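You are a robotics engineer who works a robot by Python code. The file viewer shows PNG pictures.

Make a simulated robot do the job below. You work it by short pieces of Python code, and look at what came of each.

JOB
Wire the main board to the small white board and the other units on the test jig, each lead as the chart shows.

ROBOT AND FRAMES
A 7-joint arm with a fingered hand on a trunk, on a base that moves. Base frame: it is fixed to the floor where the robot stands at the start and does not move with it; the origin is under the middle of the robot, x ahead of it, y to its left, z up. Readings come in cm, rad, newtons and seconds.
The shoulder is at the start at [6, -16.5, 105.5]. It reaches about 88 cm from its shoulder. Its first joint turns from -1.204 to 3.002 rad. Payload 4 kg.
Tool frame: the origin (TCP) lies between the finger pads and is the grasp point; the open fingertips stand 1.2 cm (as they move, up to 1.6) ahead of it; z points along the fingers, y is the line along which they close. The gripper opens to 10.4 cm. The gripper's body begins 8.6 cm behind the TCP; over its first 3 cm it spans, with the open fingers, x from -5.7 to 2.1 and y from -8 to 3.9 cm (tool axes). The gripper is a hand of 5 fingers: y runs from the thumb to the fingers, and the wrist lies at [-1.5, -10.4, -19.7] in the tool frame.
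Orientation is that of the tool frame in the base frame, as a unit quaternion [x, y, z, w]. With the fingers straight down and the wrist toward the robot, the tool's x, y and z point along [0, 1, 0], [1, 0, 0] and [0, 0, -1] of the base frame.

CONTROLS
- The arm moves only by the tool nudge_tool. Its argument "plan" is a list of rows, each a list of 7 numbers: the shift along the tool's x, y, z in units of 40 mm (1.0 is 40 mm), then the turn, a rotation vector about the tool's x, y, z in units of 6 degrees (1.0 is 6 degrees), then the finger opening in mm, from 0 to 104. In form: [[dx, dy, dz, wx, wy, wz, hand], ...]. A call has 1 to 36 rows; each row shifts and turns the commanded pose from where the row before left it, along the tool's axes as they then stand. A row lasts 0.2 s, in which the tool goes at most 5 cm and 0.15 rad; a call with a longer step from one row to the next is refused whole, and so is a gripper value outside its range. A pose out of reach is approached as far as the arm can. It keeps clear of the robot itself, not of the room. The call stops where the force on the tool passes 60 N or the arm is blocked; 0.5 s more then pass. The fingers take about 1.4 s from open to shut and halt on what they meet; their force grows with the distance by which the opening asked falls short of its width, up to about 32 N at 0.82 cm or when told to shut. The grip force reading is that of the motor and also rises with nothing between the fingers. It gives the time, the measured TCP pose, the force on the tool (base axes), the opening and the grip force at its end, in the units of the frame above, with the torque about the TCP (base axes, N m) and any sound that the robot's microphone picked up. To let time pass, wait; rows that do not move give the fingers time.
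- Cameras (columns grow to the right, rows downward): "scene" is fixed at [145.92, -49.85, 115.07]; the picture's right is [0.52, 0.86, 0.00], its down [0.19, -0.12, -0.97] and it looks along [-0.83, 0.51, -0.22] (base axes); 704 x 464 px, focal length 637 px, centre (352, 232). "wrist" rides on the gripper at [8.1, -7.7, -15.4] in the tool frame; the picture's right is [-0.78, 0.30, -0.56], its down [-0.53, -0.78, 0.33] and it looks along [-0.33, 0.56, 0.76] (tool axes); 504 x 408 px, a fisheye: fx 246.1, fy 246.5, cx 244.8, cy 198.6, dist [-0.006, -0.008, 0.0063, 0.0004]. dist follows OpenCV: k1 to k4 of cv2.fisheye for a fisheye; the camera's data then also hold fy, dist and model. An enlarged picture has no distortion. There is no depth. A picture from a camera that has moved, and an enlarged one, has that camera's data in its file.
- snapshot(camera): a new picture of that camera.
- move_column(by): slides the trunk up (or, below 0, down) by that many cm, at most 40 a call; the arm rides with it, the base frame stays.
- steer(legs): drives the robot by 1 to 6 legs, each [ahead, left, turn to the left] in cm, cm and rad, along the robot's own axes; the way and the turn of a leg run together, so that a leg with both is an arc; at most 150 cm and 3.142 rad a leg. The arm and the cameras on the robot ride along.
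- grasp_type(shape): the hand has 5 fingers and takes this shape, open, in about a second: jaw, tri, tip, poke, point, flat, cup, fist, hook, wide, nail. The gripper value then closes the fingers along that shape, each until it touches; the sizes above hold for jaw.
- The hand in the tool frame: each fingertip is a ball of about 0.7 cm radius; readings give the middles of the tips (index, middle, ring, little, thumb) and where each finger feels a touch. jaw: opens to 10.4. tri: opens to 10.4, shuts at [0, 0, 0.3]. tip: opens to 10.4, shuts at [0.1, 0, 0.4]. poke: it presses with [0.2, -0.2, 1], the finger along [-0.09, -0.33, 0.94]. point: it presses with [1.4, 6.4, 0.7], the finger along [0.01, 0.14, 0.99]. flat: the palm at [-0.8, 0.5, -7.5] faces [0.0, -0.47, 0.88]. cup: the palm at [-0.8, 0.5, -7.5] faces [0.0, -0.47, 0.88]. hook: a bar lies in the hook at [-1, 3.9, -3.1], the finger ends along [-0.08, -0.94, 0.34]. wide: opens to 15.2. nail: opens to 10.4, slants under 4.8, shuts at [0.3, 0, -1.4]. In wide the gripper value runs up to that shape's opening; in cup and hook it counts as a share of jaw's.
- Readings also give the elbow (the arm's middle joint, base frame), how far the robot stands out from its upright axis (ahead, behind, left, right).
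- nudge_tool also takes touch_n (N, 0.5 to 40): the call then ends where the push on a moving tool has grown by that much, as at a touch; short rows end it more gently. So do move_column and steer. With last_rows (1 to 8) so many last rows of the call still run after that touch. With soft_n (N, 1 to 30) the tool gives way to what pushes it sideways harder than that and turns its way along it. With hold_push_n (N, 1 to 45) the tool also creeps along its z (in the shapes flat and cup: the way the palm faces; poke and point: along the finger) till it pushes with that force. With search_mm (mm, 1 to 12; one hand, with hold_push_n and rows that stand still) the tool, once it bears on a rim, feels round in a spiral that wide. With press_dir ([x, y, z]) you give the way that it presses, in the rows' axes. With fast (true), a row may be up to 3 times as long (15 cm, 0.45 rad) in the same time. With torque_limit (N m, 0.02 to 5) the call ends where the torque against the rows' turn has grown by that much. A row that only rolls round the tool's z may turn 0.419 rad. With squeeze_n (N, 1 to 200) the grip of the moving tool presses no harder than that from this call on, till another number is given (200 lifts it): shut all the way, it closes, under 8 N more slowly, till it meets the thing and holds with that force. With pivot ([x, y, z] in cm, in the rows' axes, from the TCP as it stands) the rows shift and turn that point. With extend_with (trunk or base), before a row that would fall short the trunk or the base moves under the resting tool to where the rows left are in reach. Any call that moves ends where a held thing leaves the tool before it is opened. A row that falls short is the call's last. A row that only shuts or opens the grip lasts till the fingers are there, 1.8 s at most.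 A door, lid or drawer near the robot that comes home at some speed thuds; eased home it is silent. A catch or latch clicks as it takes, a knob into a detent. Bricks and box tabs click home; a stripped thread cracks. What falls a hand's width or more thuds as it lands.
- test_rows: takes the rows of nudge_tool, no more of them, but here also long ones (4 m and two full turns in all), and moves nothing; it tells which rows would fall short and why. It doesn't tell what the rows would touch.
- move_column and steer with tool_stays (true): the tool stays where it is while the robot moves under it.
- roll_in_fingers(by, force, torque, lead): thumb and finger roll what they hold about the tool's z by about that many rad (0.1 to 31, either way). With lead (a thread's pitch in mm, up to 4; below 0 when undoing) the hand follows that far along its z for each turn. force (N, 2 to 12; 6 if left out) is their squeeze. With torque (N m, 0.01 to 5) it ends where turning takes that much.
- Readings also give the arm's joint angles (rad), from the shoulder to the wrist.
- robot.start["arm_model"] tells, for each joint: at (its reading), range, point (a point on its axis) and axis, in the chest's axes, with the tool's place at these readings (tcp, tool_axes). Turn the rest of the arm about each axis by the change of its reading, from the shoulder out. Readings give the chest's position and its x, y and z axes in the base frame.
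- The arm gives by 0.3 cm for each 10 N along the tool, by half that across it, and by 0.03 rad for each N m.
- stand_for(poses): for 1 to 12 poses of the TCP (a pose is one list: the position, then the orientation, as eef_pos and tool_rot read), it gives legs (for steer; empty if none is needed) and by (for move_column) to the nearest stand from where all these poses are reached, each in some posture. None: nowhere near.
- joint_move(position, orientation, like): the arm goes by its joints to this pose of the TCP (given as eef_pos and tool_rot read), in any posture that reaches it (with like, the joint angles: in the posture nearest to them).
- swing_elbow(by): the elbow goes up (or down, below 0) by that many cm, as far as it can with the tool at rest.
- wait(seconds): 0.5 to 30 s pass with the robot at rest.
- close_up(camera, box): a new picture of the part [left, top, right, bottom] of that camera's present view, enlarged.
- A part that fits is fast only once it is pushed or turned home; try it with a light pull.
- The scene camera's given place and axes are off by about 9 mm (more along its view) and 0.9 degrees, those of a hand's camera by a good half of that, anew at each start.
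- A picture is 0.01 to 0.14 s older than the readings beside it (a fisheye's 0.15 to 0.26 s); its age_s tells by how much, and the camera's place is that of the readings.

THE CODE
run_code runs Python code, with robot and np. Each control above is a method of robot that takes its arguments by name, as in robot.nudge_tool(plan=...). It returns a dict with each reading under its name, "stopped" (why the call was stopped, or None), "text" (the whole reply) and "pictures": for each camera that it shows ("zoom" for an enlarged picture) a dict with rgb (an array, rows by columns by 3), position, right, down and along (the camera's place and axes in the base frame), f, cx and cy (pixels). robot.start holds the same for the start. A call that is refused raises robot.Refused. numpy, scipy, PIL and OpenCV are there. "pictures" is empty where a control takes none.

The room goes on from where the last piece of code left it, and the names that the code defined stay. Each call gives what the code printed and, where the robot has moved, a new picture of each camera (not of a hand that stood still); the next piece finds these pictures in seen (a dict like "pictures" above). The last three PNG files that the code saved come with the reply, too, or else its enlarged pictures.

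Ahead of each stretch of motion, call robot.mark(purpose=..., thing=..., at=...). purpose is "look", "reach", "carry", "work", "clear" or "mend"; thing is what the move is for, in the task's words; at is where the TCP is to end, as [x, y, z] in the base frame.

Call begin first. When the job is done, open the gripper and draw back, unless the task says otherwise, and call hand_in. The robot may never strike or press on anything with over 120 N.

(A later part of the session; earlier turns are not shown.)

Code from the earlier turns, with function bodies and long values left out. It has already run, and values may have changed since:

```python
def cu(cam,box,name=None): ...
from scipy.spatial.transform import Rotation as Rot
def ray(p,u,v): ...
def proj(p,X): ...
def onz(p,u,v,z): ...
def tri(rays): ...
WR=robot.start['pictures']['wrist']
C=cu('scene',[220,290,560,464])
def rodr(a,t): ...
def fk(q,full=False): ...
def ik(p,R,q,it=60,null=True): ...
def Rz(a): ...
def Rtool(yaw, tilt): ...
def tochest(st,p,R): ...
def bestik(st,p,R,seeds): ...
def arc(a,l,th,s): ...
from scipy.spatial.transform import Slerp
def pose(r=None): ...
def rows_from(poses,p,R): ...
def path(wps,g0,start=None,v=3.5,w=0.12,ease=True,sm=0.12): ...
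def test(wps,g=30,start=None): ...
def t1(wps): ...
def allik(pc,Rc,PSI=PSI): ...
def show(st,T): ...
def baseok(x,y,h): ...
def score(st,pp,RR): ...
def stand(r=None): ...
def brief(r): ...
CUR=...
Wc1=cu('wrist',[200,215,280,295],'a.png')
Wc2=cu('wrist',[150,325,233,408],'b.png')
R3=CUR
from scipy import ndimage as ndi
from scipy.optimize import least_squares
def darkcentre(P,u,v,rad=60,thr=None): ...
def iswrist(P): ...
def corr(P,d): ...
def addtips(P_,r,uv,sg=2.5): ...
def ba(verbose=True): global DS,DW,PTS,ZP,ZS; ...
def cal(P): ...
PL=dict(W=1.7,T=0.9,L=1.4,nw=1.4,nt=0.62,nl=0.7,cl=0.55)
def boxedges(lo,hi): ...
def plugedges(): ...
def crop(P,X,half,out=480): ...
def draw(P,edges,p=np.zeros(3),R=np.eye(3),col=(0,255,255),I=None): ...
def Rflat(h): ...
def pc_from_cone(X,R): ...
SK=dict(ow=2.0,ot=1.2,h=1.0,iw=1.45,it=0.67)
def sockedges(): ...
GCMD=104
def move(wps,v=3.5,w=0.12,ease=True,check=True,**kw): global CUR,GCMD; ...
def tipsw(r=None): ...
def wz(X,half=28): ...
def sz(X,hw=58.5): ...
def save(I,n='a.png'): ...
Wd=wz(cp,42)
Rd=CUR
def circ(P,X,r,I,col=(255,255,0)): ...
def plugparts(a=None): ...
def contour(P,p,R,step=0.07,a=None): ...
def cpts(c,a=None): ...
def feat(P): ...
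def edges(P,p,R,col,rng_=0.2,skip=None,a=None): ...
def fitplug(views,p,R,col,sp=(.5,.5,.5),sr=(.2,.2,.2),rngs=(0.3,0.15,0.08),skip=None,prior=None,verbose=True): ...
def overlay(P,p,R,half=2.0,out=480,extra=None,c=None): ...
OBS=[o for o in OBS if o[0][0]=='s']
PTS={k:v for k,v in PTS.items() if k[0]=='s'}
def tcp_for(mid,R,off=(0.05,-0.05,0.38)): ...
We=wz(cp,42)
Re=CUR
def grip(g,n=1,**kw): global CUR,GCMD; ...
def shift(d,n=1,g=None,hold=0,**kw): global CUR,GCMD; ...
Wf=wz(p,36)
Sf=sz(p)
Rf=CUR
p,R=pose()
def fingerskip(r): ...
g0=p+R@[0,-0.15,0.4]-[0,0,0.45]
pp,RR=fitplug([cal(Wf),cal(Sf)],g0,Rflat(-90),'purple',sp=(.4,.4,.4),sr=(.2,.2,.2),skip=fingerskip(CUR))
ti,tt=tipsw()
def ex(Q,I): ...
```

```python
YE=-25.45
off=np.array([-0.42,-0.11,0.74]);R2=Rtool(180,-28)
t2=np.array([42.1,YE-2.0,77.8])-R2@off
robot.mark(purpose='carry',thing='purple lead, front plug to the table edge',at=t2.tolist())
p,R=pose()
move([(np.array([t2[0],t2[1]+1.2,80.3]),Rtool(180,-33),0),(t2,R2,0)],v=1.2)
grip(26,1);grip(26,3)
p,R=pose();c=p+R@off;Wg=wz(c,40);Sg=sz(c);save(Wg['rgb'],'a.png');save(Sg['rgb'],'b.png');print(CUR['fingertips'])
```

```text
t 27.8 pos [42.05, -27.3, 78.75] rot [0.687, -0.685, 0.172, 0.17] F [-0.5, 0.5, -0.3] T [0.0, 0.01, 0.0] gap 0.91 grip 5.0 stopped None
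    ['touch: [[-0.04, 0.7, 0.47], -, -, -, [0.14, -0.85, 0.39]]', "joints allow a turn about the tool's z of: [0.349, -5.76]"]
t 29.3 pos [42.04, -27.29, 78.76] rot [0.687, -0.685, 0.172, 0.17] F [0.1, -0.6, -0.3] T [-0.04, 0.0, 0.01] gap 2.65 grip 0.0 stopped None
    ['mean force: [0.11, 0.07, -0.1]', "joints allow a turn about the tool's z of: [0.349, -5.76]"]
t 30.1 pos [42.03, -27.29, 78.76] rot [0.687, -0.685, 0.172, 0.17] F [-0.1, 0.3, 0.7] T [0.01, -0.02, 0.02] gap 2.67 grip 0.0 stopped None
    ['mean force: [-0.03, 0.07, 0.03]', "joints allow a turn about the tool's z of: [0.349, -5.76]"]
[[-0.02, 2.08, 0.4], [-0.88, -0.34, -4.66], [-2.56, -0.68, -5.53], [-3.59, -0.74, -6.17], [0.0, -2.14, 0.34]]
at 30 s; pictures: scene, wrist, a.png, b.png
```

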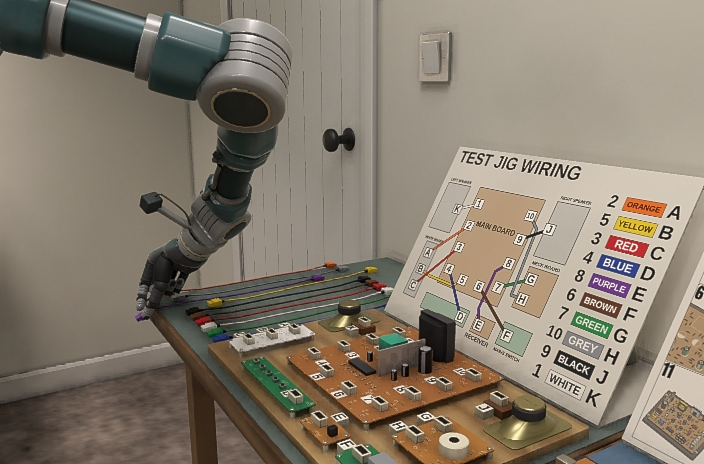

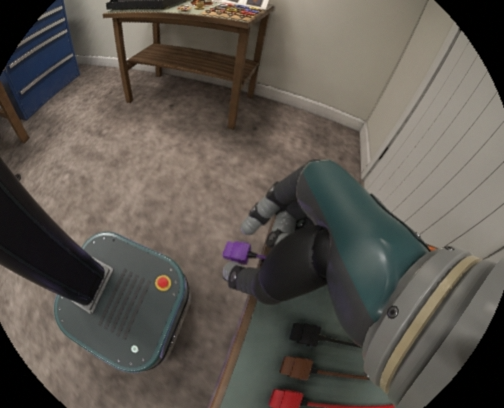

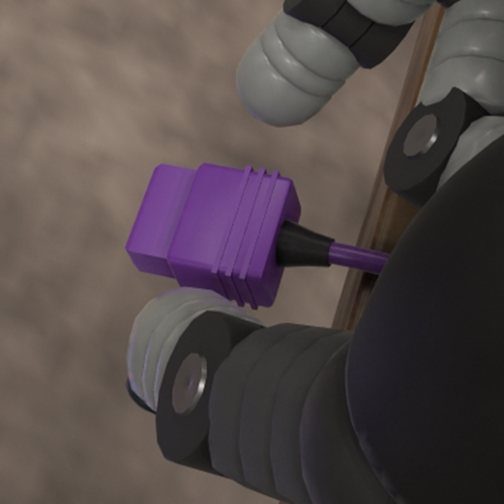

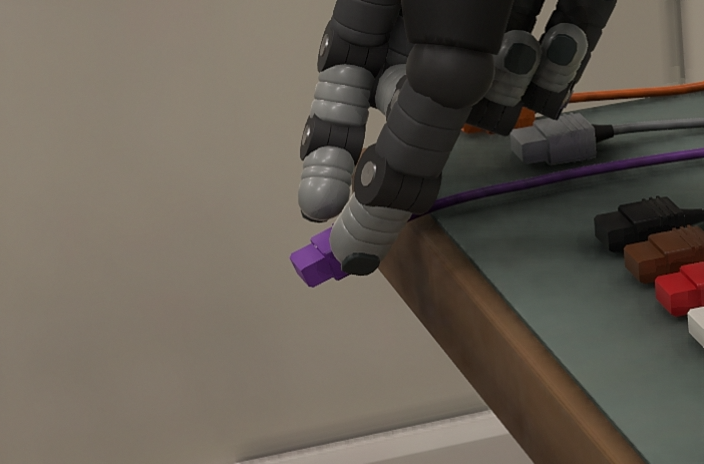

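```python
def Rplug(h,droop):return Rflat(h)@rodr(np.array([1.,0,0]),np.radians(droop))
def coneprior(obs,extra=None):
    def f(p,R):
        X=p-R[:,2]*(PL['L']/2+PL['cl']);r=[]
        for Q,u,v in obs:
            sc=Q['f']/((X-Q['position'])@Q['along']);r+=list((proj(Q,X)[0]-[u,v])/sc/0.02)
        return r+(list(extra(p,R)) if extra else [])
    return f
def ang(RR):return 'droop %.1f head %.1f roll %.1f'%(np.degrees(np.arcsin(-RR[2,2])),np.degrees(np.arctan2(RR[1,0],RR[0,0])),np.degrees(np.arcsin(RR[2,0])))
pp,RR=fitplug([cal(Wg),cal(Sg)],c-[0,0,.3],Rplug(-90,18),'purple',sp=(.5,.5,.5),sr=(.3,.3,.3),rngs=(.4,.3,.15,.08),skip=fingerskip(CUR),prior=coneprior([(cal(Wg),331.5,252)]))
print(pp,ang(RR),R.T@(pp-p))
save(np.hstack([overlay(cal(P_),pp,RR,2.2,600) for P_ in (Wg,Sg)]))
```

```text
purple fit shift [-0.21 -0.13  0.3 ] turn [-0.8  2.   4.5] inliers 99 / 130
[ 41.94 -27.51  77.39] droop 17.1 head 0.6 roll 4.9 [-0.45  0.1   1.31]
at 30 s; pictures: a.png
```

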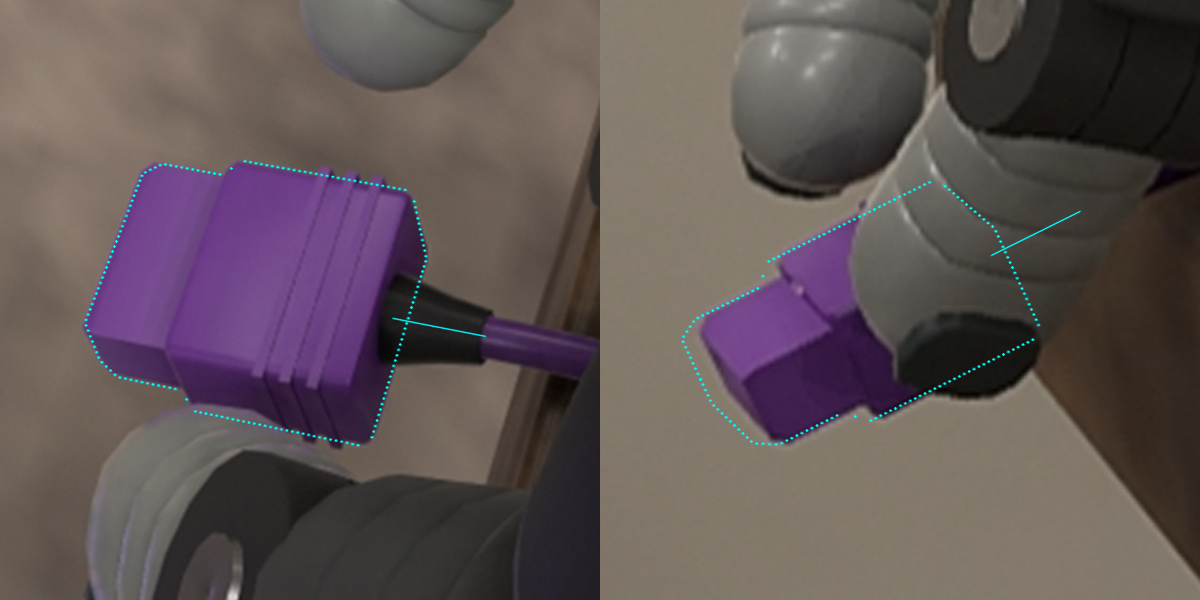

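```python
PIN=np.array([0.03,-0.1,0.42])
R2=Rtool(180,-25);t2=pp+RR[:,2]*0.0-R2@PIN
robot.mark(purpose='reach',thing='purple lead, front plug',at=t2.tolist())
move([(t2,R2,26)],v=0.5)
p,R=pose();print('miss',p+R@PIN-pp)
Wh=wz(pp,40);Sh=sz(pp)
p2,R2_=fitplug([cal(Wh)],pp,RR,'purple',sp=(.1,.1,.1),sr=(.1,.1,.1),skip=fingerskip(CUR));print(p2,ang(R2_),'in tool',R.T@(p2-p))
ti,tt=tipsw()
def ex(Q,I):circ(Q,ti,0.65,I);circ(Q,tt,0.76,I)
save(np.hstack([overlay(cal(P_),p2,R2_,2.6,600,ex) for P_ in (Wh,Sh)]))
```

```text
t 31.2 pos [41.81, -27.31, 77.77] rot [-0.689, 0.692, -0.151, -0.154] F [-0.4, -0.3, 0.1] T [0.0, -0.01, 0.02] gap 2.67 grip 0.1 stopped None
    ["joints allow a turn about the tool's z of: [0.349, -5.934]"]
miss [-0.03 -0.    0.01]
purple fit shift [ 0.07 -0.1   0.1 ] turn [ 0.8 -0.5 -3.2] inliers 72 / 85
[ 42.02 -27.57  77.27] droop 17.9 head 1.0 roll 1.8 in tool [ 0.03 -0.21  0.56]
at 31 s; pictures: scene, wrist, a.png
```

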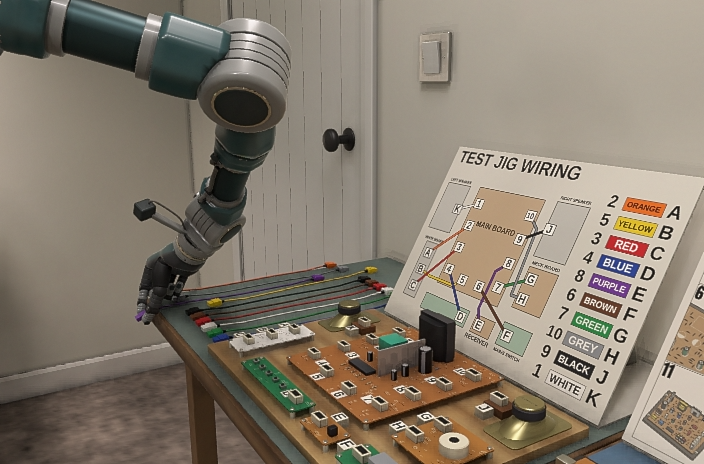

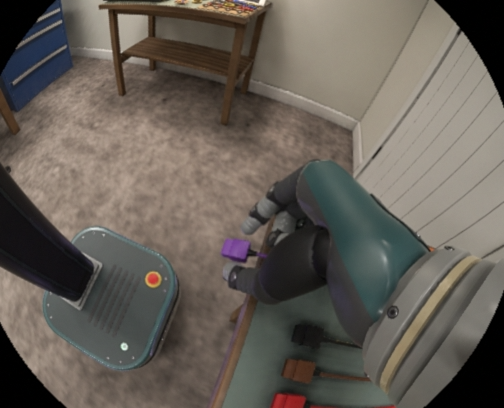

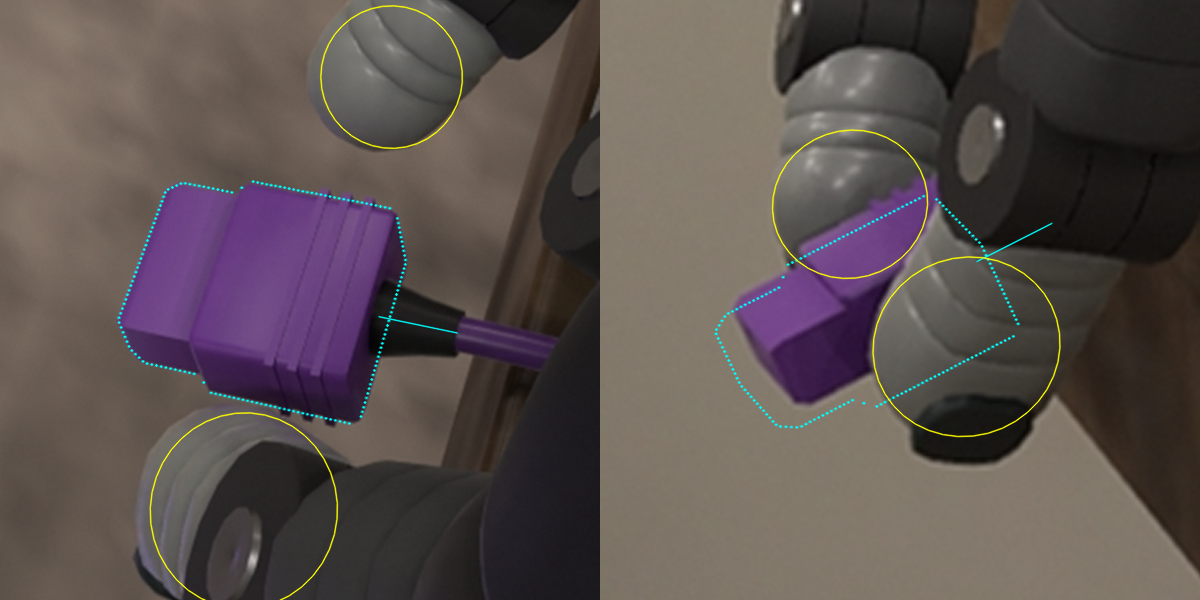

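```python
grip(0,1,squeeze_n=20);grip(0,3)
print(CUR['fingertips']);p,R=pose();Ri=CUR
Wi=wz(pp,40);Si=sz(pp);save(Wi['rgb'],'b.png')
p2,R2_=fitplug([cal(Wi),cal(Si)],p+R@PIN,RR,'purple',sp=(.2,.2,.2),sr=(.15,.15,.15),skip=fingerskip(CUR));print(p2,ang(R2_),'in tool',R.T@(p2-p),R.T@R2_)
ti,tt=tipsw()
save(np.hstack([overlay(cal(P_),p2,R2_,2.2,600,ex) for P_ in (Wi,Si)]))
```

```text
t 32.7 pos [41.82, -27.32, 77.76] rot [-0.69, 0.691, -0.151, -0.154] F [0.5, 0.4, 0.0] T [0.0, -0.05, 0.02] gap 0.86 grip 19.8 stopped None
    ['mean force: [0.01, -0.12, -0.01]', 'touch: [[0.16, 0.81, 0.41], -, -, -, [-0.1, -0.77, 0.33]]', "joints allow a turn about the tool's z of: [0.349, -5.934]"]
t 33.4 pos [41.83, -27.31, 77.76] rot [-0.69, 0.691, -0.151, -0.154] F [0.1, 0.2, 0.1] T [0.05, -0.01, 0.0] gap 0.85 grip 20.1 stopped None
    ['mean force: [-0.04, -0.03, 0.23]', 'touch: [[0.15, 0.76, 0.34], -, -, -, [-0.05, -0.72, 0.24]]', "joints allow a turn about the tool's z of: [0.349, -5.934]"]
[[0.04, 1.21, 0.36], [-0.91, -0.18, -5.91], [-2.45, -0.48, -6.51], [-3.69, -0.58, -7.04], [0.02, -1.27, 0.28]]
purple fit shift [-0.06  0.17 -0.12] turn [ 4.8 -3.2 -2.2] inliers 56 / 77
[ 41.85 -27.45  77.58] droop 22.1 head -1.7 roll 1.8 in tool [ 0.05 -0.02  0.23] [[ 0.04  0.73  0.68]
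 [-1.    0.04  0.01]
 [-0.02 -0.68  0.73]]
at 33 s; pictures: scene, wrist, b.png, a.png
```

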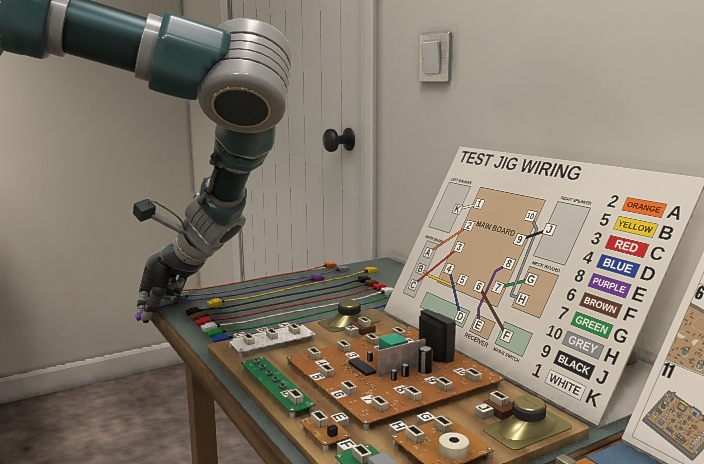

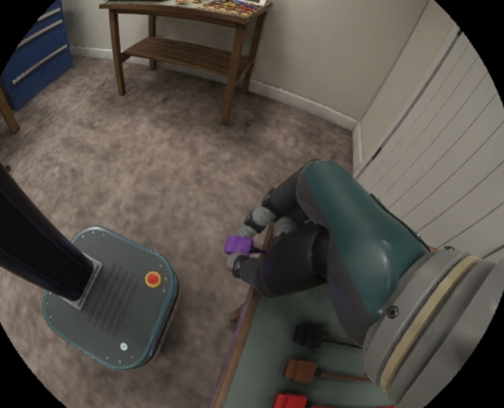

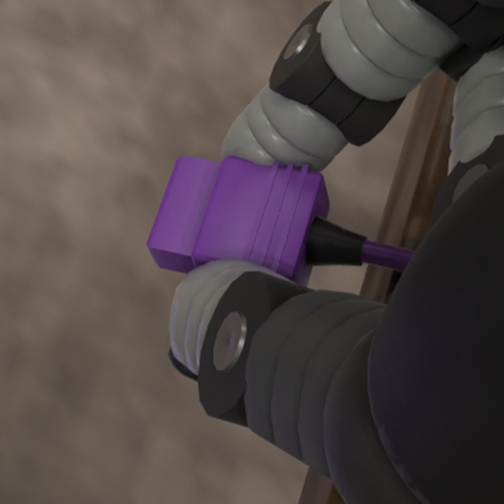

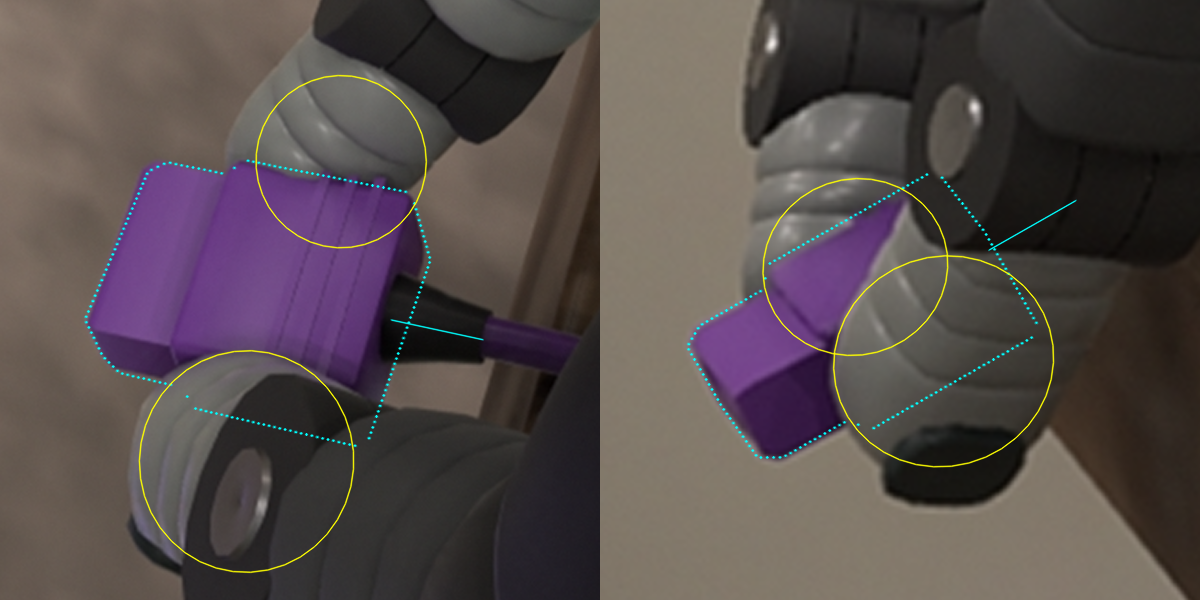

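```python
Sj=cu('scene',[130,235,350,380],'a.png');Q=cal(Sj);I=Q['rgb'].astype(float)
m=(I[...,2]>I[...,1]*1.5+5)&(I[...,0]>I[...,1]*1.2)
for u in range(110,640,25):
    vs=np.nonzero(m[:,u])[0]
    if len(vs):
        o,d=ray(Q,u,np.median(vs));print(u,len(vs),(o+d*(41.9-o[0])/d[0]).round(2))
```

```text
110 4 [ 41.9  -23.95  78.41]
160 4 [ 41.9  -21.28  78.53]
185 4 [ 41.9  -19.92  78.55]
210 3 [ 41.9  -18.55  78.5 ]
235 4 [ 41.9  -17.16  78.44]
260 3 [ 41.9  -15.76  78.33]
285 5 [ 41.9  -14.33  78.24]
310 5 [ 41.9  -12.89  78.16]
335 4 [ 41.9  -11.43  78.1 ]
360 4 [41.9  -9.94 78.07]
385 4 [41.9  -8.44 78.09]
410 4 [41.9  -6.91 78.12]
435 4 [41.9  -5.37 78.15]
460 4 [41.9  -3.8  78.18]
485 4 [41.9  -2.22 78.15]
510 4 [41.9  -0.61 78.18]
535 4 [41.9   1.02 78.27]
560 4 [41.9   2.68 78.42]
585 6 [41.9   4.37 79.02]
610 19 [41.9   6.05 78.39]
at 33 s; pictures: a.png
```

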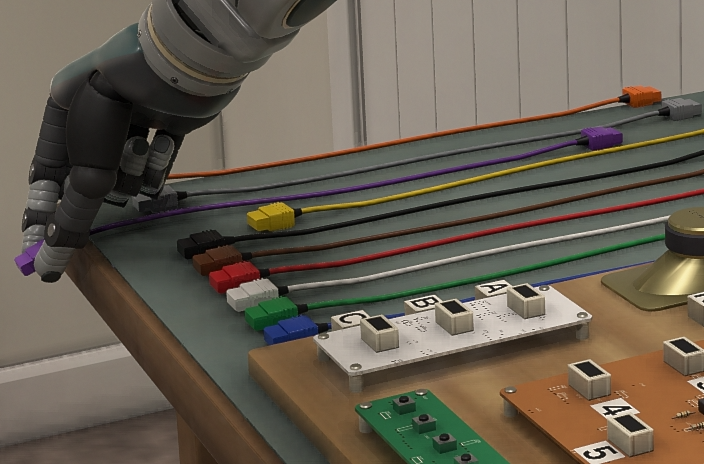

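```python
def path(wps,g0,start=None,v=3.5,w=0.12,ease=True,sm=3):
    p0,Ra=start or pose()
    P=[p0]+[np.array(x[0],float) for x in wps];Rs=[Ra]+[x[1] for x in wps];G=[g0]+[x[2] for x in wps]
    c=[0]
    for i in range(1,len(P)):
        c.append(c[-1]+max(np.linalg.norm(P[i]-P[i-1])/v,np.linalg.norm(Rot.from_matrix(Rs[i-1].T@Rs[i]).as_rotvec())/w,1e-3))
    c=np.array(c);L=c[-1];n=max(1,int(np.ceil(L-1e-6)));s=np.linspace(0,L,n+1)
    k=sm if(ease and L>2) else 1
    s=np.r_[np.zeros(k-1),s[1:],np.full(k-1,L)]
    sl=Slerp(c,Rot.from_matrix(np.array(Rs)));P=np.array(P)
    pp=np.stack([np.interp(s,c,P[:,j]) for j in range(3)],1);rr=sl(np.clip(s,0,L));gg=np.interp(s,c,G)
    return [(pp[i:i+k].mean(0),rr[i:i+k].mean().as_matrix(),gg[i+k-1]) for i in range(len(s)-k+1)]
def move(wps,v=3.5,w=0.12,ease=True,check=True,sm=3,dry=False,hold=0,**kw):
    global CUR,GCMD
    ps=path(wps,GCMD,v=v,w=w,ease=ease,sm=sm);ps+=ps[-1:]*hold;p,R=pose();rows=rows_from(ps,p,R)
    if check:
        k=int(np.ceil(len(ps)/36));t=robot.test_rows(plan=rows_from(ps[::-1][::k][::-1],p,R))['text']
        if not t.startswith('every row'):print('NOT MOVED:',len(rows),t[:260]);return None
    if dry:print('ok',len(rows));return True
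    for i in range(0,len(rows),36):
        CUR=robot.nudge_tool(plan=rows[i:i+36],**kw)
        if CUR['stopped']:break
    GCMD=wps[-1][2];brief(CUR);return CUR
INH=(R.T@(p2-p),R.T@R2_)
wp=[([42,-22,92],Rtool(180,-18),0),([43,-18,111],Rtool(180,-5),0),([70,-33,111],Rtool(180,10),0),([99,-36,106],Rtool(180,20),0)]
move(wp+[([100,-35,90],Rtool(180,43),0),([91.7,-21,85],Rtool(180,43),0)],dry=True)
robot.mark(purpose='carry',thing='purple lead to socket E',at=[99,-36,106])
move(wp,v=3.2,sm=5)
print(CUR['joint angles'])
```

```text
NOT MOVED: 39 would fall short: row 10, 11 (row 10: joint 4 at its end (1 is at the shoulder); short by 3.3 cm and 0.035 rad; another posture of the arm reaches the last pose; with extend_with the robot looks for a place from which the rows are in reach)
fingertips at the l
NOT MOVED: 34 would fall short: row 22 (row 22: joint 4 at its end (1 is at the shoulder); short by 3.2 cm and 0.035 rad; another posture of the arm reaches the last pose; with extend_with the robot looks for a place from which the rows are in reach)
fingertips at the last 
[1.323, 0.342, -2.215, 1.628, -0.827, 0.438, 2.299]
at 33 s; pictures: scene, wrist
```

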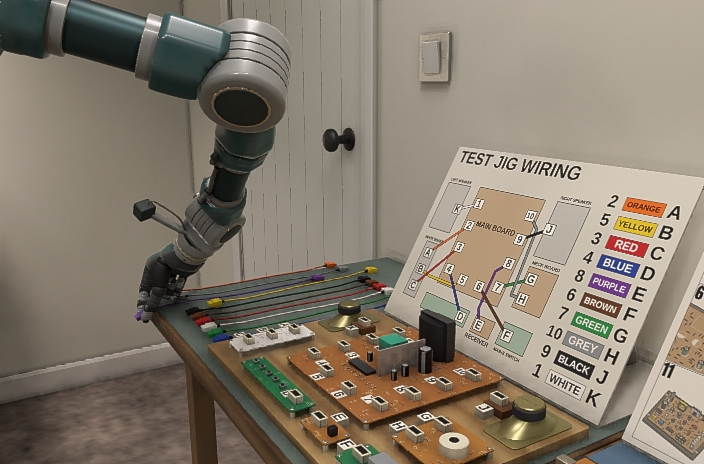

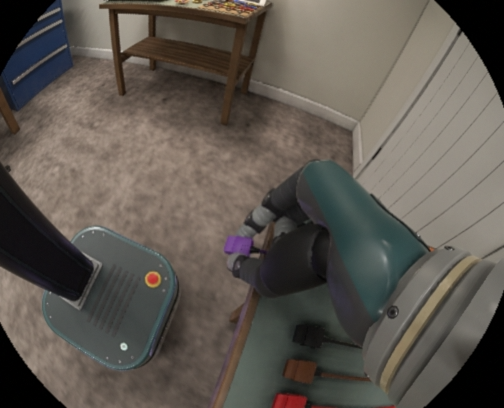

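```python
wp=[([42,-22,92],Rtool(180,-18),0),([43,-18,112],Rtool(180,-8),0),([72,-23,112],Rtool(180,0),0),([99,-35,108],Rtool(180,15),0)]
ok=move(wp+[([100,-35,90],Rtool(180,43),0),([91.7,-21,85],Rtool(180,43),0)],dry=True)
if ok:
    robot.mark(purpose='carry',thing='purple lead to socket E',at=[99,-35,108])
    move(wp,v=3.2,sm=5)
    print(CUR['joint angles'],CUR['elbow'],CUR['fingertips'])
```

```text
ok 40
t 41.2 pos [98.94, -34.98, 108.18] rot [0.701, -0.701, -0.09, -0.093] F [0.4, -0.8, -0.3] T [0.0, 0.03, 0.0] gap 0.85 grip 19.5 stopped None
    ['touch: [[0.07, 0.79, 0.38], -, -, -, [0.13, -0.81, 0.32]]', "joints allow a turn about the tool's z of: [1.745, -3.84]"]
[1.897, 2.098, -1.62, 1.777, -0.988, 1.773, 1.323] [96.9, -67.07, 119.92] [[0.04, 1.21, 0.36], [-0.91, -0.18, -5.91], [-2.55, -0.4, -6.58], [-3.75, -0.5, -7.17], [0.06, -1.29, 0.24]]
at 41 s; pictures: scene, wrist
```

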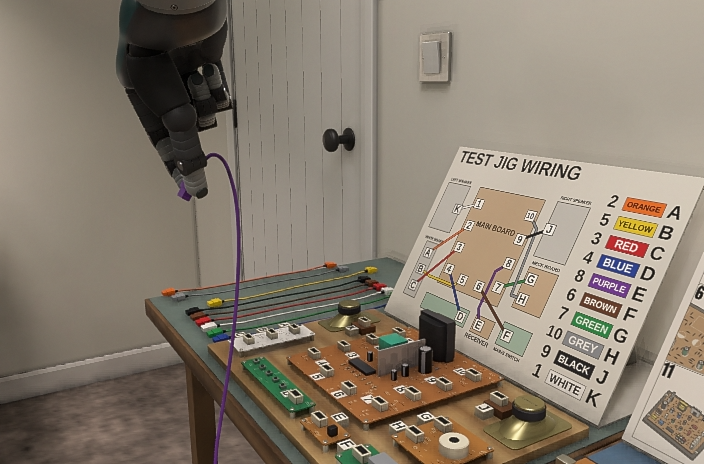

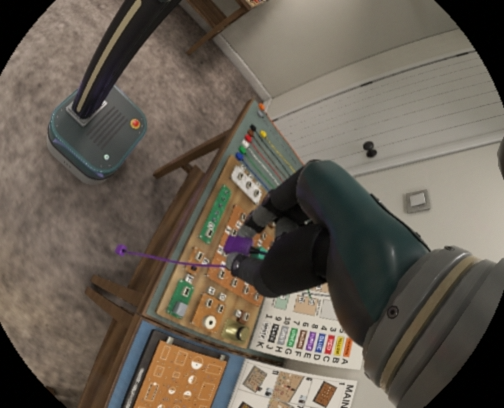

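```python
Rk=CUR;p,R=pose()
Wk1=cu('wrist',[165,255,249,339],'a.png');Wk2=cu('wrist',[190,160,274,244],'b.png')
c=p+R@INH[0];Wk=wz(c,40);Sk=sz(c)
p2,R2_=fitplug([cal(Wk),cal(Sk)],c,R@INH[1],'purple',sp=(.2,.2,.2),sr=(.15,.15,.15),skip=fingerskip(CUR));print(p2,ang(R2_),'in tool',R.T@(p2-p),R.T@R2_)
ti,tt=tipsw()
save(np.hstack([overlay(cal(P_),p2,R2_,2.2,600,ex) for P_ in (Wk,Sk)]),'c.png')
for P_ in (Wk1,Wk2):
    print({k[1:]:proj(cal(P_),PTS[k])[0].round().tolist() for k in PTS if k[0]=='s' and (0<proj(cal(P_),PTS[k])[0]).all() and (proj(cal(P_),PTS[k])[0]<504).all()})
```

```text
purple fit shift [ 0.05 -0.12 -0.05] turn [-2.1  0.5  1.2] inliers 44 / 50
[ 99.02 -34.84 107.94] droop 59.8 head -3.4 roll 1.8 in tool [-0.07 -0.08  0.27] [[ 0.05  0.7   0.71]
 [-1.    0.06  0.01]
 [-0.04 -0.71  0.71]]
{'7': [347.0, 98.0], '8': [410.0, 140.0], '9': [468.0, 179.0], 'E': [240.0, 8.0], 'F': [163.0, 198.0], 'G': [338.0, 285.0], 'H': [280.0, 254.0], 'J': [469.0, 330.0]}
{'1': [498.0, 499.0], '2': [444.0, 448.0], '3': [385.0, 394.0], '4': [321.0, 336.0], '5': [265.0, 430.0], 'A': [401.0, 195.0], 'B': [356.0, 147.0], 'C': [307.0, 96.0], 'D': [119.0, 433.0]}
at 45 s; pictures: a.png, b.png, c.png
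```

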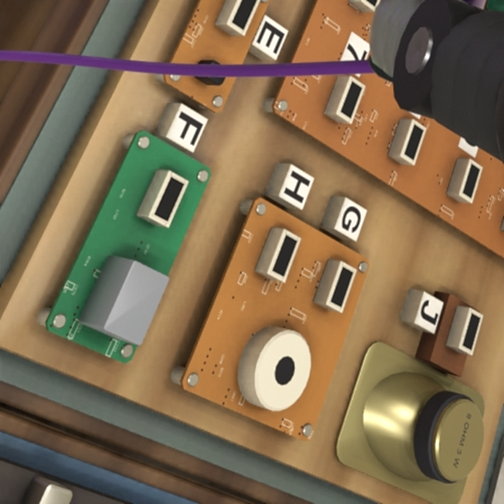

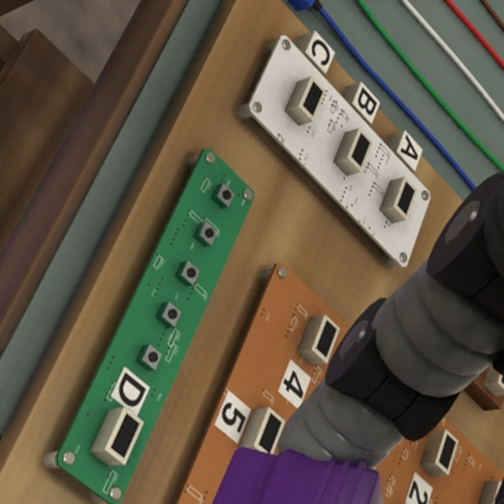

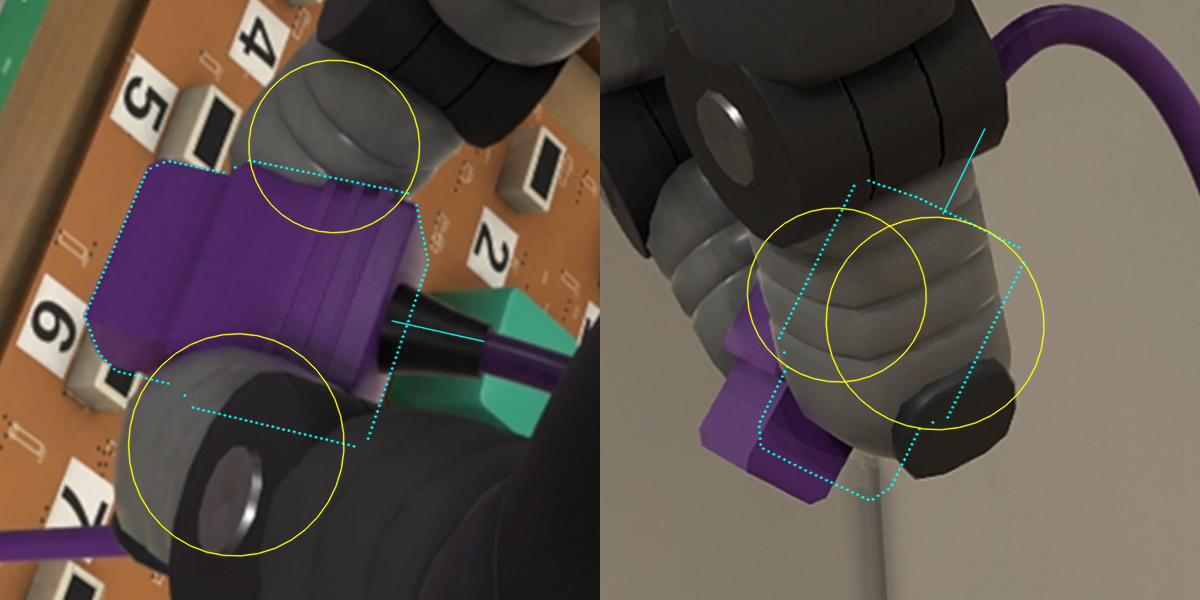

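```python
def camA(P):
    A=np.stack([P['right'],P['down'],P['along']],1);U,_,Vt=np.linalg.svd(A);return U@Vt
# nominal camera in the tool frame, from past readings
pairs=[(R3,Wc1),(Rd,Wd),(Re,We),(Rf,Wf),(Ri,Wi),(robot.start,WR)]
CT=np.mean([pose(r)[1].T@(P['position']-pose(r)[0]) for r,P in pairs],0);CR=Rot.from_matrix([pose(r)[1].T@camA(P) for r,P in pairs]).mean().as_matrix()
print(CT,[pose(r)[1].T@(P['position']-pose(r)[0])-CT for r,P in pairs])
def toolof(P):
    R=camA(P)@CR.T;return np.array(P['position'])-R@CT,R
print(toolof(Wk)[0],toolof(Wk1)[0],Rk['eef_pos'],np.degrees(Rot.from_matrix(toolof(Wk)[1]@pose(Rk)[1].T).as_rotvec()))
def addsock(P_,ks,sg=1.0):
    for k in ks:
        a,b=proj(cal(P_),PTS['s'+k])[0];g=ndi.gaussian_filter(P_['rgb'].astype(float).mean(2),1.5)
        sub=g[int(b)-4:int(b)+5,int(a)-4:int(a)+5];j=np.unravel_index(sub.argmin(),sub.shape)
        c=darkcentre(P_,int(a)-4+j[1],int(b)-4+j[0],rad=int(1.3*P_['f']/((PTS['s'+k]-P_['position'])@P_['along'])));print(k,np.round([c[0]-a,c[1]-b,c[2]],1),end=' ');OBS.append(('s'+k,P_,c[0],c[1],sg))
addsock(Wk1,['7','8','9','F','G','H','J']);addsock(Wk2,['A','B','C','4','D','2'])
ba(False)
```

```text
[  8.07  -7.69 -15.38] [array([-0.  ,  0.05,  0.  ]), array([-0.01, -0.06, -0.  ]), array([-0.16,  0.04, -0.04]), array([-0.01, -0.03, -0.09]), array([ 0.08,  0.03, -0.06]), array([ 0.11, -0.03,  0.19])]
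[ 99.06 -35.03 108.32] [ 99.06 -35.03 108.32] [98.94, -34.98, 108.18] [-0.11 -0.08 -0.03]
7 [  3.8   1.4 358. ] 8 [  3.5   1.3 314. ] 9 [  2.4   1.9 271. ] F [  5.4   0.7 583. ] G [  3.5   1.4 411. ] H [  4.1   1.3 466. ] J [  2.4   1.1 296. ] A [  4.3   2.7 278. ] B [  4.5   2.8 303. ] C [  5.1   2.2 333. ] 4 [  4.6   2.4 354. ] D [  5.9   2.  585. ] 2 [  3.    3.7 271. ] DS [ 0.7  -0.34  0.52] [-0.48 -0.32  0.22] DW [ 0.1  -0.24 -0.72] [ 0.35 -0.12 -0.22] ZS 81.029 ZP 78.464
sd [0.21 0.15 0.21] [0.1  0.11 0.13] [0.09 0.09 0.1 ] [0.1  0.09]
rms 0.39 []
at 45 s; pictures: none, as the robot has not moved
```

```python
Sm=cu('scene',[290,385,410,464]);Q=cal(Sm);ZB=ZS-0.85
print('cube base',[onz(Q,u,v,ZB) for u,v in[(219,288),(245,308),(282,298)]])
def height(Q,X,v):
    zs=np.linspace(X[2],X[2]+12,1200);q=proj(Q,np.c_[np.full(1200,X[0]),np.full(1200,X[1]),zs]);return zs[np.abs(q[:,1]-v).argmin()]
print('cube top',height(Q,onz(Q,245,308,ZB),255))
Sn=cu('scene',[360,295,477,395],'a.png');So=cu('scene',[300,290,417,367],'b.png')
Q=cal(Wk1);print('switch base',[onz(Q,u,v,ZB) for u,v in[(82,321),(110,256)]],'top@82',[onz(Q,u,v,81.9) for u,v in[(103,333),(133,262),(167,277),(139,346)]])
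print('white drum',onz(Q,285,370,81.7),'speaker',onz(Q,457,437,82.5))
print('tri speaker',tri([ray(cal(Wk1),457,437),ray(cal(C),640,335)]),'drum',tri([ray(cal(Wk1),285,370),ray(cal(C),484,414)]))
```

```text
cube base [array([ 94.11, -21.12,  80.18]), array([ 94.91, -21.04,  80.18]), array([ 94.96, -20.34,  80.18])]
cube top 81.18985930767353
switch base [array([104.35, -21.03,  80.18]), array([102.06, -21.11,  80.18])] top@82 [array([104.53, -21.11,  81.9 ]), array([102.11, -21.18,  81.9 ]), array([102.06, -19.53,  81.9 ]), array([104.45, -19.46,  81.9 ])]
white drum [103.15 -12.3   81.7 ] speaker [102.74  -2.13  82.5 ]
tri speaker (array([102.72,  -1.62,  82.19]), [np.float64(0.10050548499384505), np.float64(0.100505484993845)]) drum (array([103.11, -12.02,  81.33]), [np.float64(0.031053420599671342), np.float64(0.031053420599662294)])
at 45 s; pictures: a.png, b.png
```

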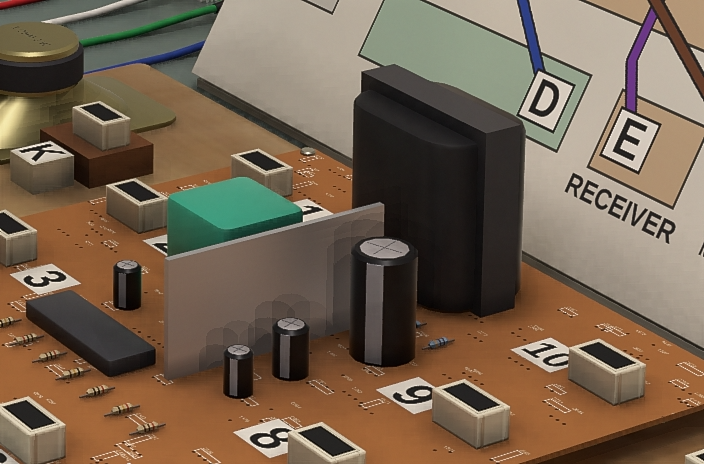

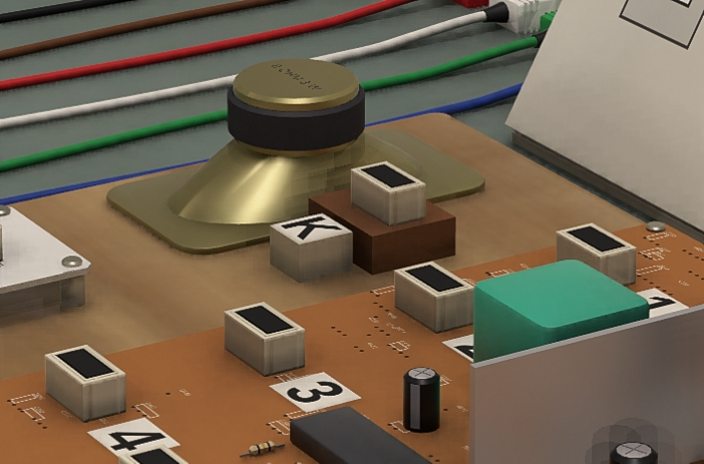

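```python
INH=(np.array([0.0,-0.05,0.25]),Rot.from_matrix([INH[1],R.T@R2_]).mean().as_matrix())
RS=np.array([[1,0,0],[0,-1,0],[0,0,-1.]])   # plug frame when seated
NT=PL['L']/2+PL['nl']
def toolfor(k,h,inh=None,Rs=None,d=(0,0)):
    """tool pose with the nose tip h cm above socket k"""
    o,Ri_=inh or INH;Rs=RS if Rs is None else Rs
    Rt=Rs@Ri_.T;return PTS['s'+k]+[d[0],d[1],h+NT]-Rt@o,Rt
pt,Rt=toolfor('E',1.0);print(pt,Rt)
robot.mark(purpose='carry',thing='purple plug to socket E',at=pt.tolist())
move([([101,-33.5,92],Rt,0),([97.5,-26,87],Rt,0),(pt+[0.5,-0.5,1.5],Rt,0),(pt,Rt,0)],v=2.0,sm=5,hold=2)
p,R=pose();c=p+R@INH[0];Wl=wz(c-[0,0,1],40);Sl=sz(c-[0,0,1]);save(Wl['rgb'],'a.png');save(Sl['rgb'],'b.png')
```

```text
[ 91.65 -20.9   83.61] [[ 0.04 -1.   -0.03]
 [-0.72 -0.05  0.69]
 [-0.7  -0.01 -0.72]]
t 50.2 pos [91.69, -20.9, 83.72] rot [0.674, -0.637, -0.27, -0.261] F [0.2, 0.3, 0.2] T [-0.01, 0.04, -0.01] gap 0.85 grip 20.2 stopped None
    ['mean force: [0.13, -0.01, 0.24]', 'touch: [[0.06, 0.82, 0.41], -, -, -, [0.14, -0.78, 0.33]]', "joints allow a turn about the tool's z of: [0.698, -0.698]"]
at 50 s; pictures: scene, wrist, a.png, b.png
```

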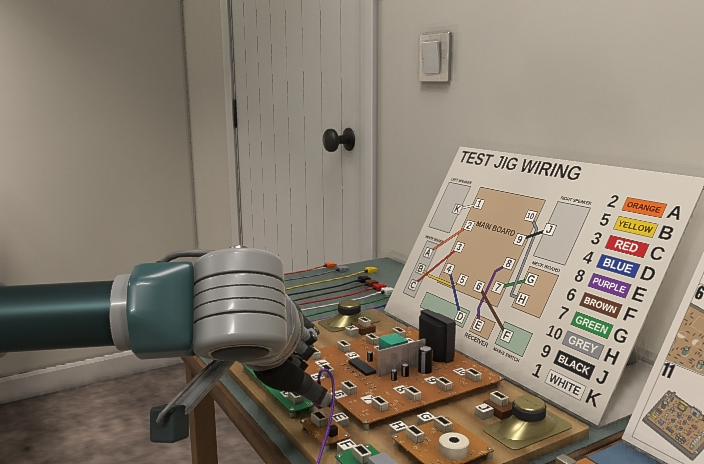

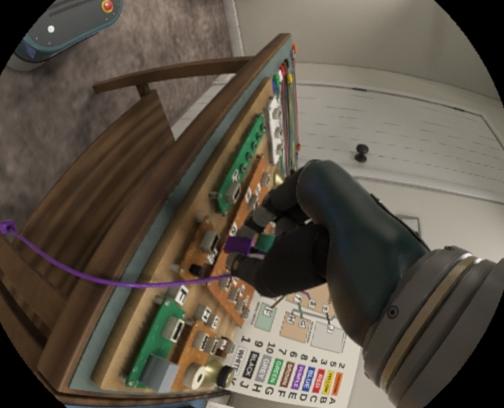

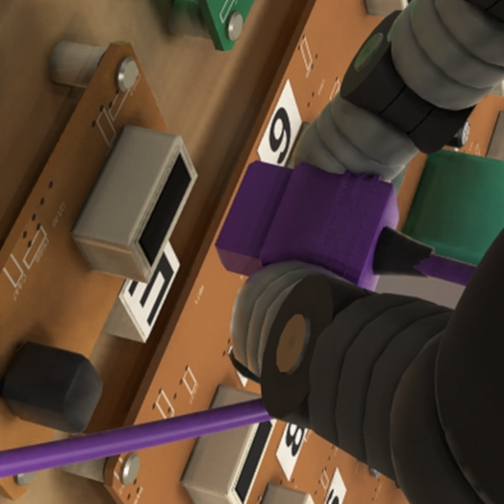

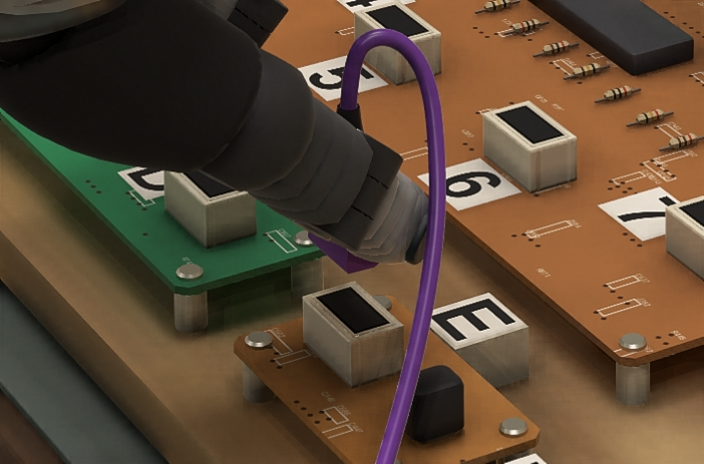

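```python
def sockfit(Q,k,rg=0.25):
    """pixel shift that lays the model of the dark opening on the picture"""
    X=PTS['s'+k];g=ndi.gaussian_filter(Q['rgb'].astype(float).mean(2),0.6);sc=Q['f']/((X-Q['position'])@Q['along'])
    hw,ht=SK['iw']/2,SK['it']/2;cs=proj(Q,X+np.array([[-hw,-ht,0],[hw,-ht,0],[hw,ht,0],[-hw,ht,0]]));cen=cs.mean(0)
    pts=[];ns=[]
    for i in range(4):
        a,b=cs[i],cs[(i+1)%4];d=b-a;n=np.array([d[1],-d[0]])/np.linalg.norm(d)
        if n@((a+b)/2-cen)<0:n=-n
        for t in np.linspace(.15,.85,10):pts.append(a+t*d);ns.append(n)
    pts=np.array(pts);ns=np.array(ns);L=np.log(g+15);e=0.025*sc
    def S(d):
        f=lambda q:ndi.map_coordinates(L,[q[:,1],q[:,0]],order=1,mode='nearest')
        return np.clip(f(pts+d+ns*e)-f(pts+d-ns*e),-0.2,1.3).sum()
    r=int(rg*sc);best=max(((S(np.array([i,j])),i,j) for i in range(-r,r+1) for j in range(-r,r+1)));d=np.array(best[1:],float)
    s=np.arange(-.06,.0601,.005)*sc;xy=(pts+d)[:,None]+s[None,:,None]*ns[:,None];pr=ndi.map_coordinates(g,[xy[...,1],xy[...,0]],order=1,mode='nearest')
    gr=np.clip(np.gradient(pr,axis=1),0,None)**3;off=(gr*s).sum(1)/(gr.sum(1)+1e-9);ok=(pr[:,0]<75)&(pr[:,-1]-pr[:,0]>30)
    x=least_squares(lambda x:np.r_[(ns@x[:2]+x[2]-off)[ok],x*0.3],np.zeros(3),loss='cauchy',f_scale=0.7).x
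    return d+x[:2],ok.reshape(4,10).sum(1),sc
def anchor(P_,k,rg=0.25):
    Q=cal(P_);d,ok,sc=sockfit(Q,k,rg);Q['cx']+=d[0];Q['cy']+=d[1];print('  socket',k,'shift cm',d/sc,'edges',ok);return Q
def sockov(k):
    def f(Q,I):draw(Q,sockedges()[12:],PTS['s'+k],col=(255,255,0),I=I)
    return f
def relpose(k,col,views,p,R,sp=(.2,.2,.2),sr=(.06,.06,.06),rngs=(.3,.15,.08),prior=None,name='a.png',half=2.3):
    pp,RR=fitplug(views,p,R,col,sp=sp,sr=sr,rngs=rngs,skip=fingerskip(CUR),prior=prior)
    nose=pp+RR[:,2]*NT-PTS['s'+k];Rs=RS if RR[0,0]>0 else RS@Rz(np.pi)
    print('nose rel',nose.round(3),'rot err deg (base axes)',np.degrees(Rot.from_matrix(RR@Rs.T).as_rotvec()).round(1),[len(e[1]) for e in fitplug.E])
    save(np.hstack([overlay(Q,pp,RR,half,620,sockov(k),c=(pp+PTS['s'+k])/2) for Q in views]),name)
    return pp,RR
V=[anchor(Wl,'E'),anchor(Sl,'E')]
def fingerskip(r):
    p,R=pose(r);t=np.array(r['fingertips']);t0=np.array([0.08,t[0][1],0.4]);t4=np.array([0.08,t[4][1],0.32])
    def skip(P,q,M):
        out=np.zeros(len(q),bool);caps=[(t4+[0,-.1,-.1],t4+[0,-1.5,-1.9],0.74)]
        if not iswrist(P):caps=[(t4+[0,-.1,-.1],t4+[0,-1.5,-1.9],0.7)]
        for a,b,rad in caps:
            A,B=p+R@a,p+R@b;ab=proj(P,[A,B]);sc=P['f']/((A-P['position'])@P['along'])
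            d=ab[1]-ab[0];s=np.clip((q-ab[0])@d/(d@d),0,1.5);out|=np.linalg.norm(q-ab[0]-s[:,None]*d,axis=1)<rad*sc*1.05
        return out
    return skip
pp,RR=relpose('E','purple',V,c,R@INH[1])
```

```text
socket E shift cm [ 0.09 -0.08] edges [10 10 10 10]
  socket E shift cm [-0.   -0.01] edges [10 10 10 10]
purple fit shift [-0.15 -0.04  0.07] turn [-5.9  0.4 -1.4] inliers 83 / 111
nose rel [-0.1  -0.1   1.05] rot err deg (base axes) [-5.9 -0.3  1.4] [69, 42]
at 50 s; pictures: a.png
```

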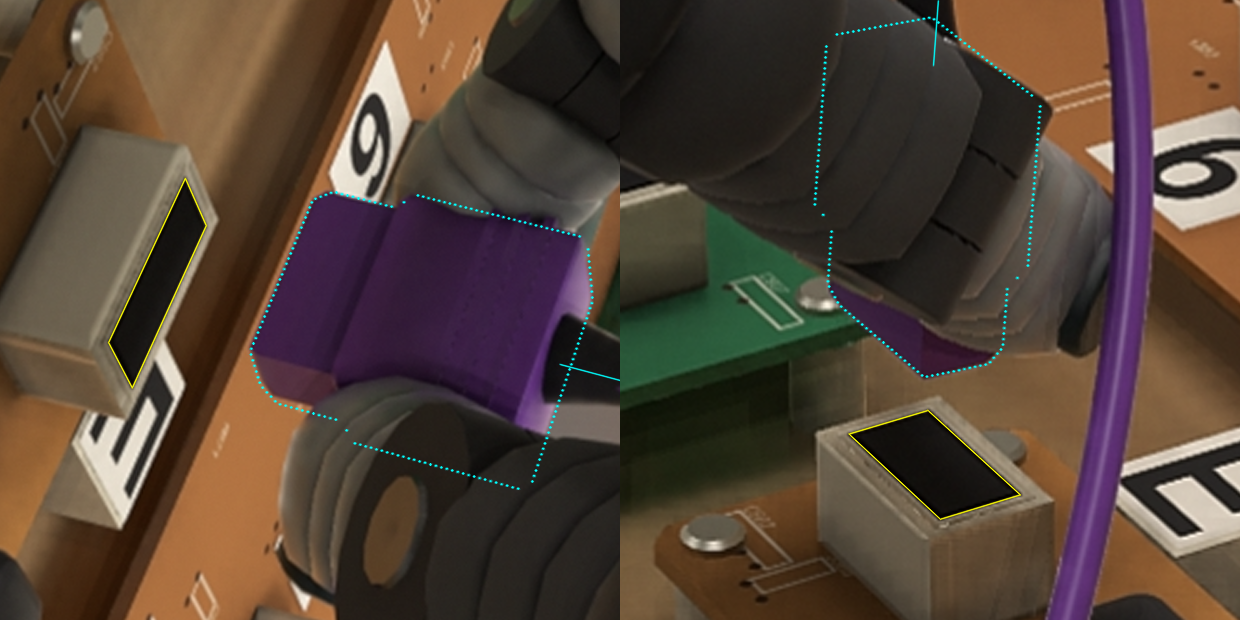

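```python
pp,RR=relpose('E','purple',V,pp,RR,sr=(.1,.1,.1),prior=coneprior([(V[0],425.5,265.5),(V[1],349,105)]),half=2.8)
print(R.T@(pp-p),R.T@RR)
```

```text
purple fit shift [0.01 0.03 0.01] turn [ 4.1 -1.5 -5.5] inliers 83 / 113
nose rel [-0.13 -0.03  1.03] rot err deg (base axes) [-1.8  1.6  6.8] [70, 43]
[0.04 0.09 0.32] [[-0.02  0.7   0.72]
 [-1.   -0.07  0.03]
 [ 0.07 -0.71  0.7 ]]
at 50 s; pictures: a.png
```

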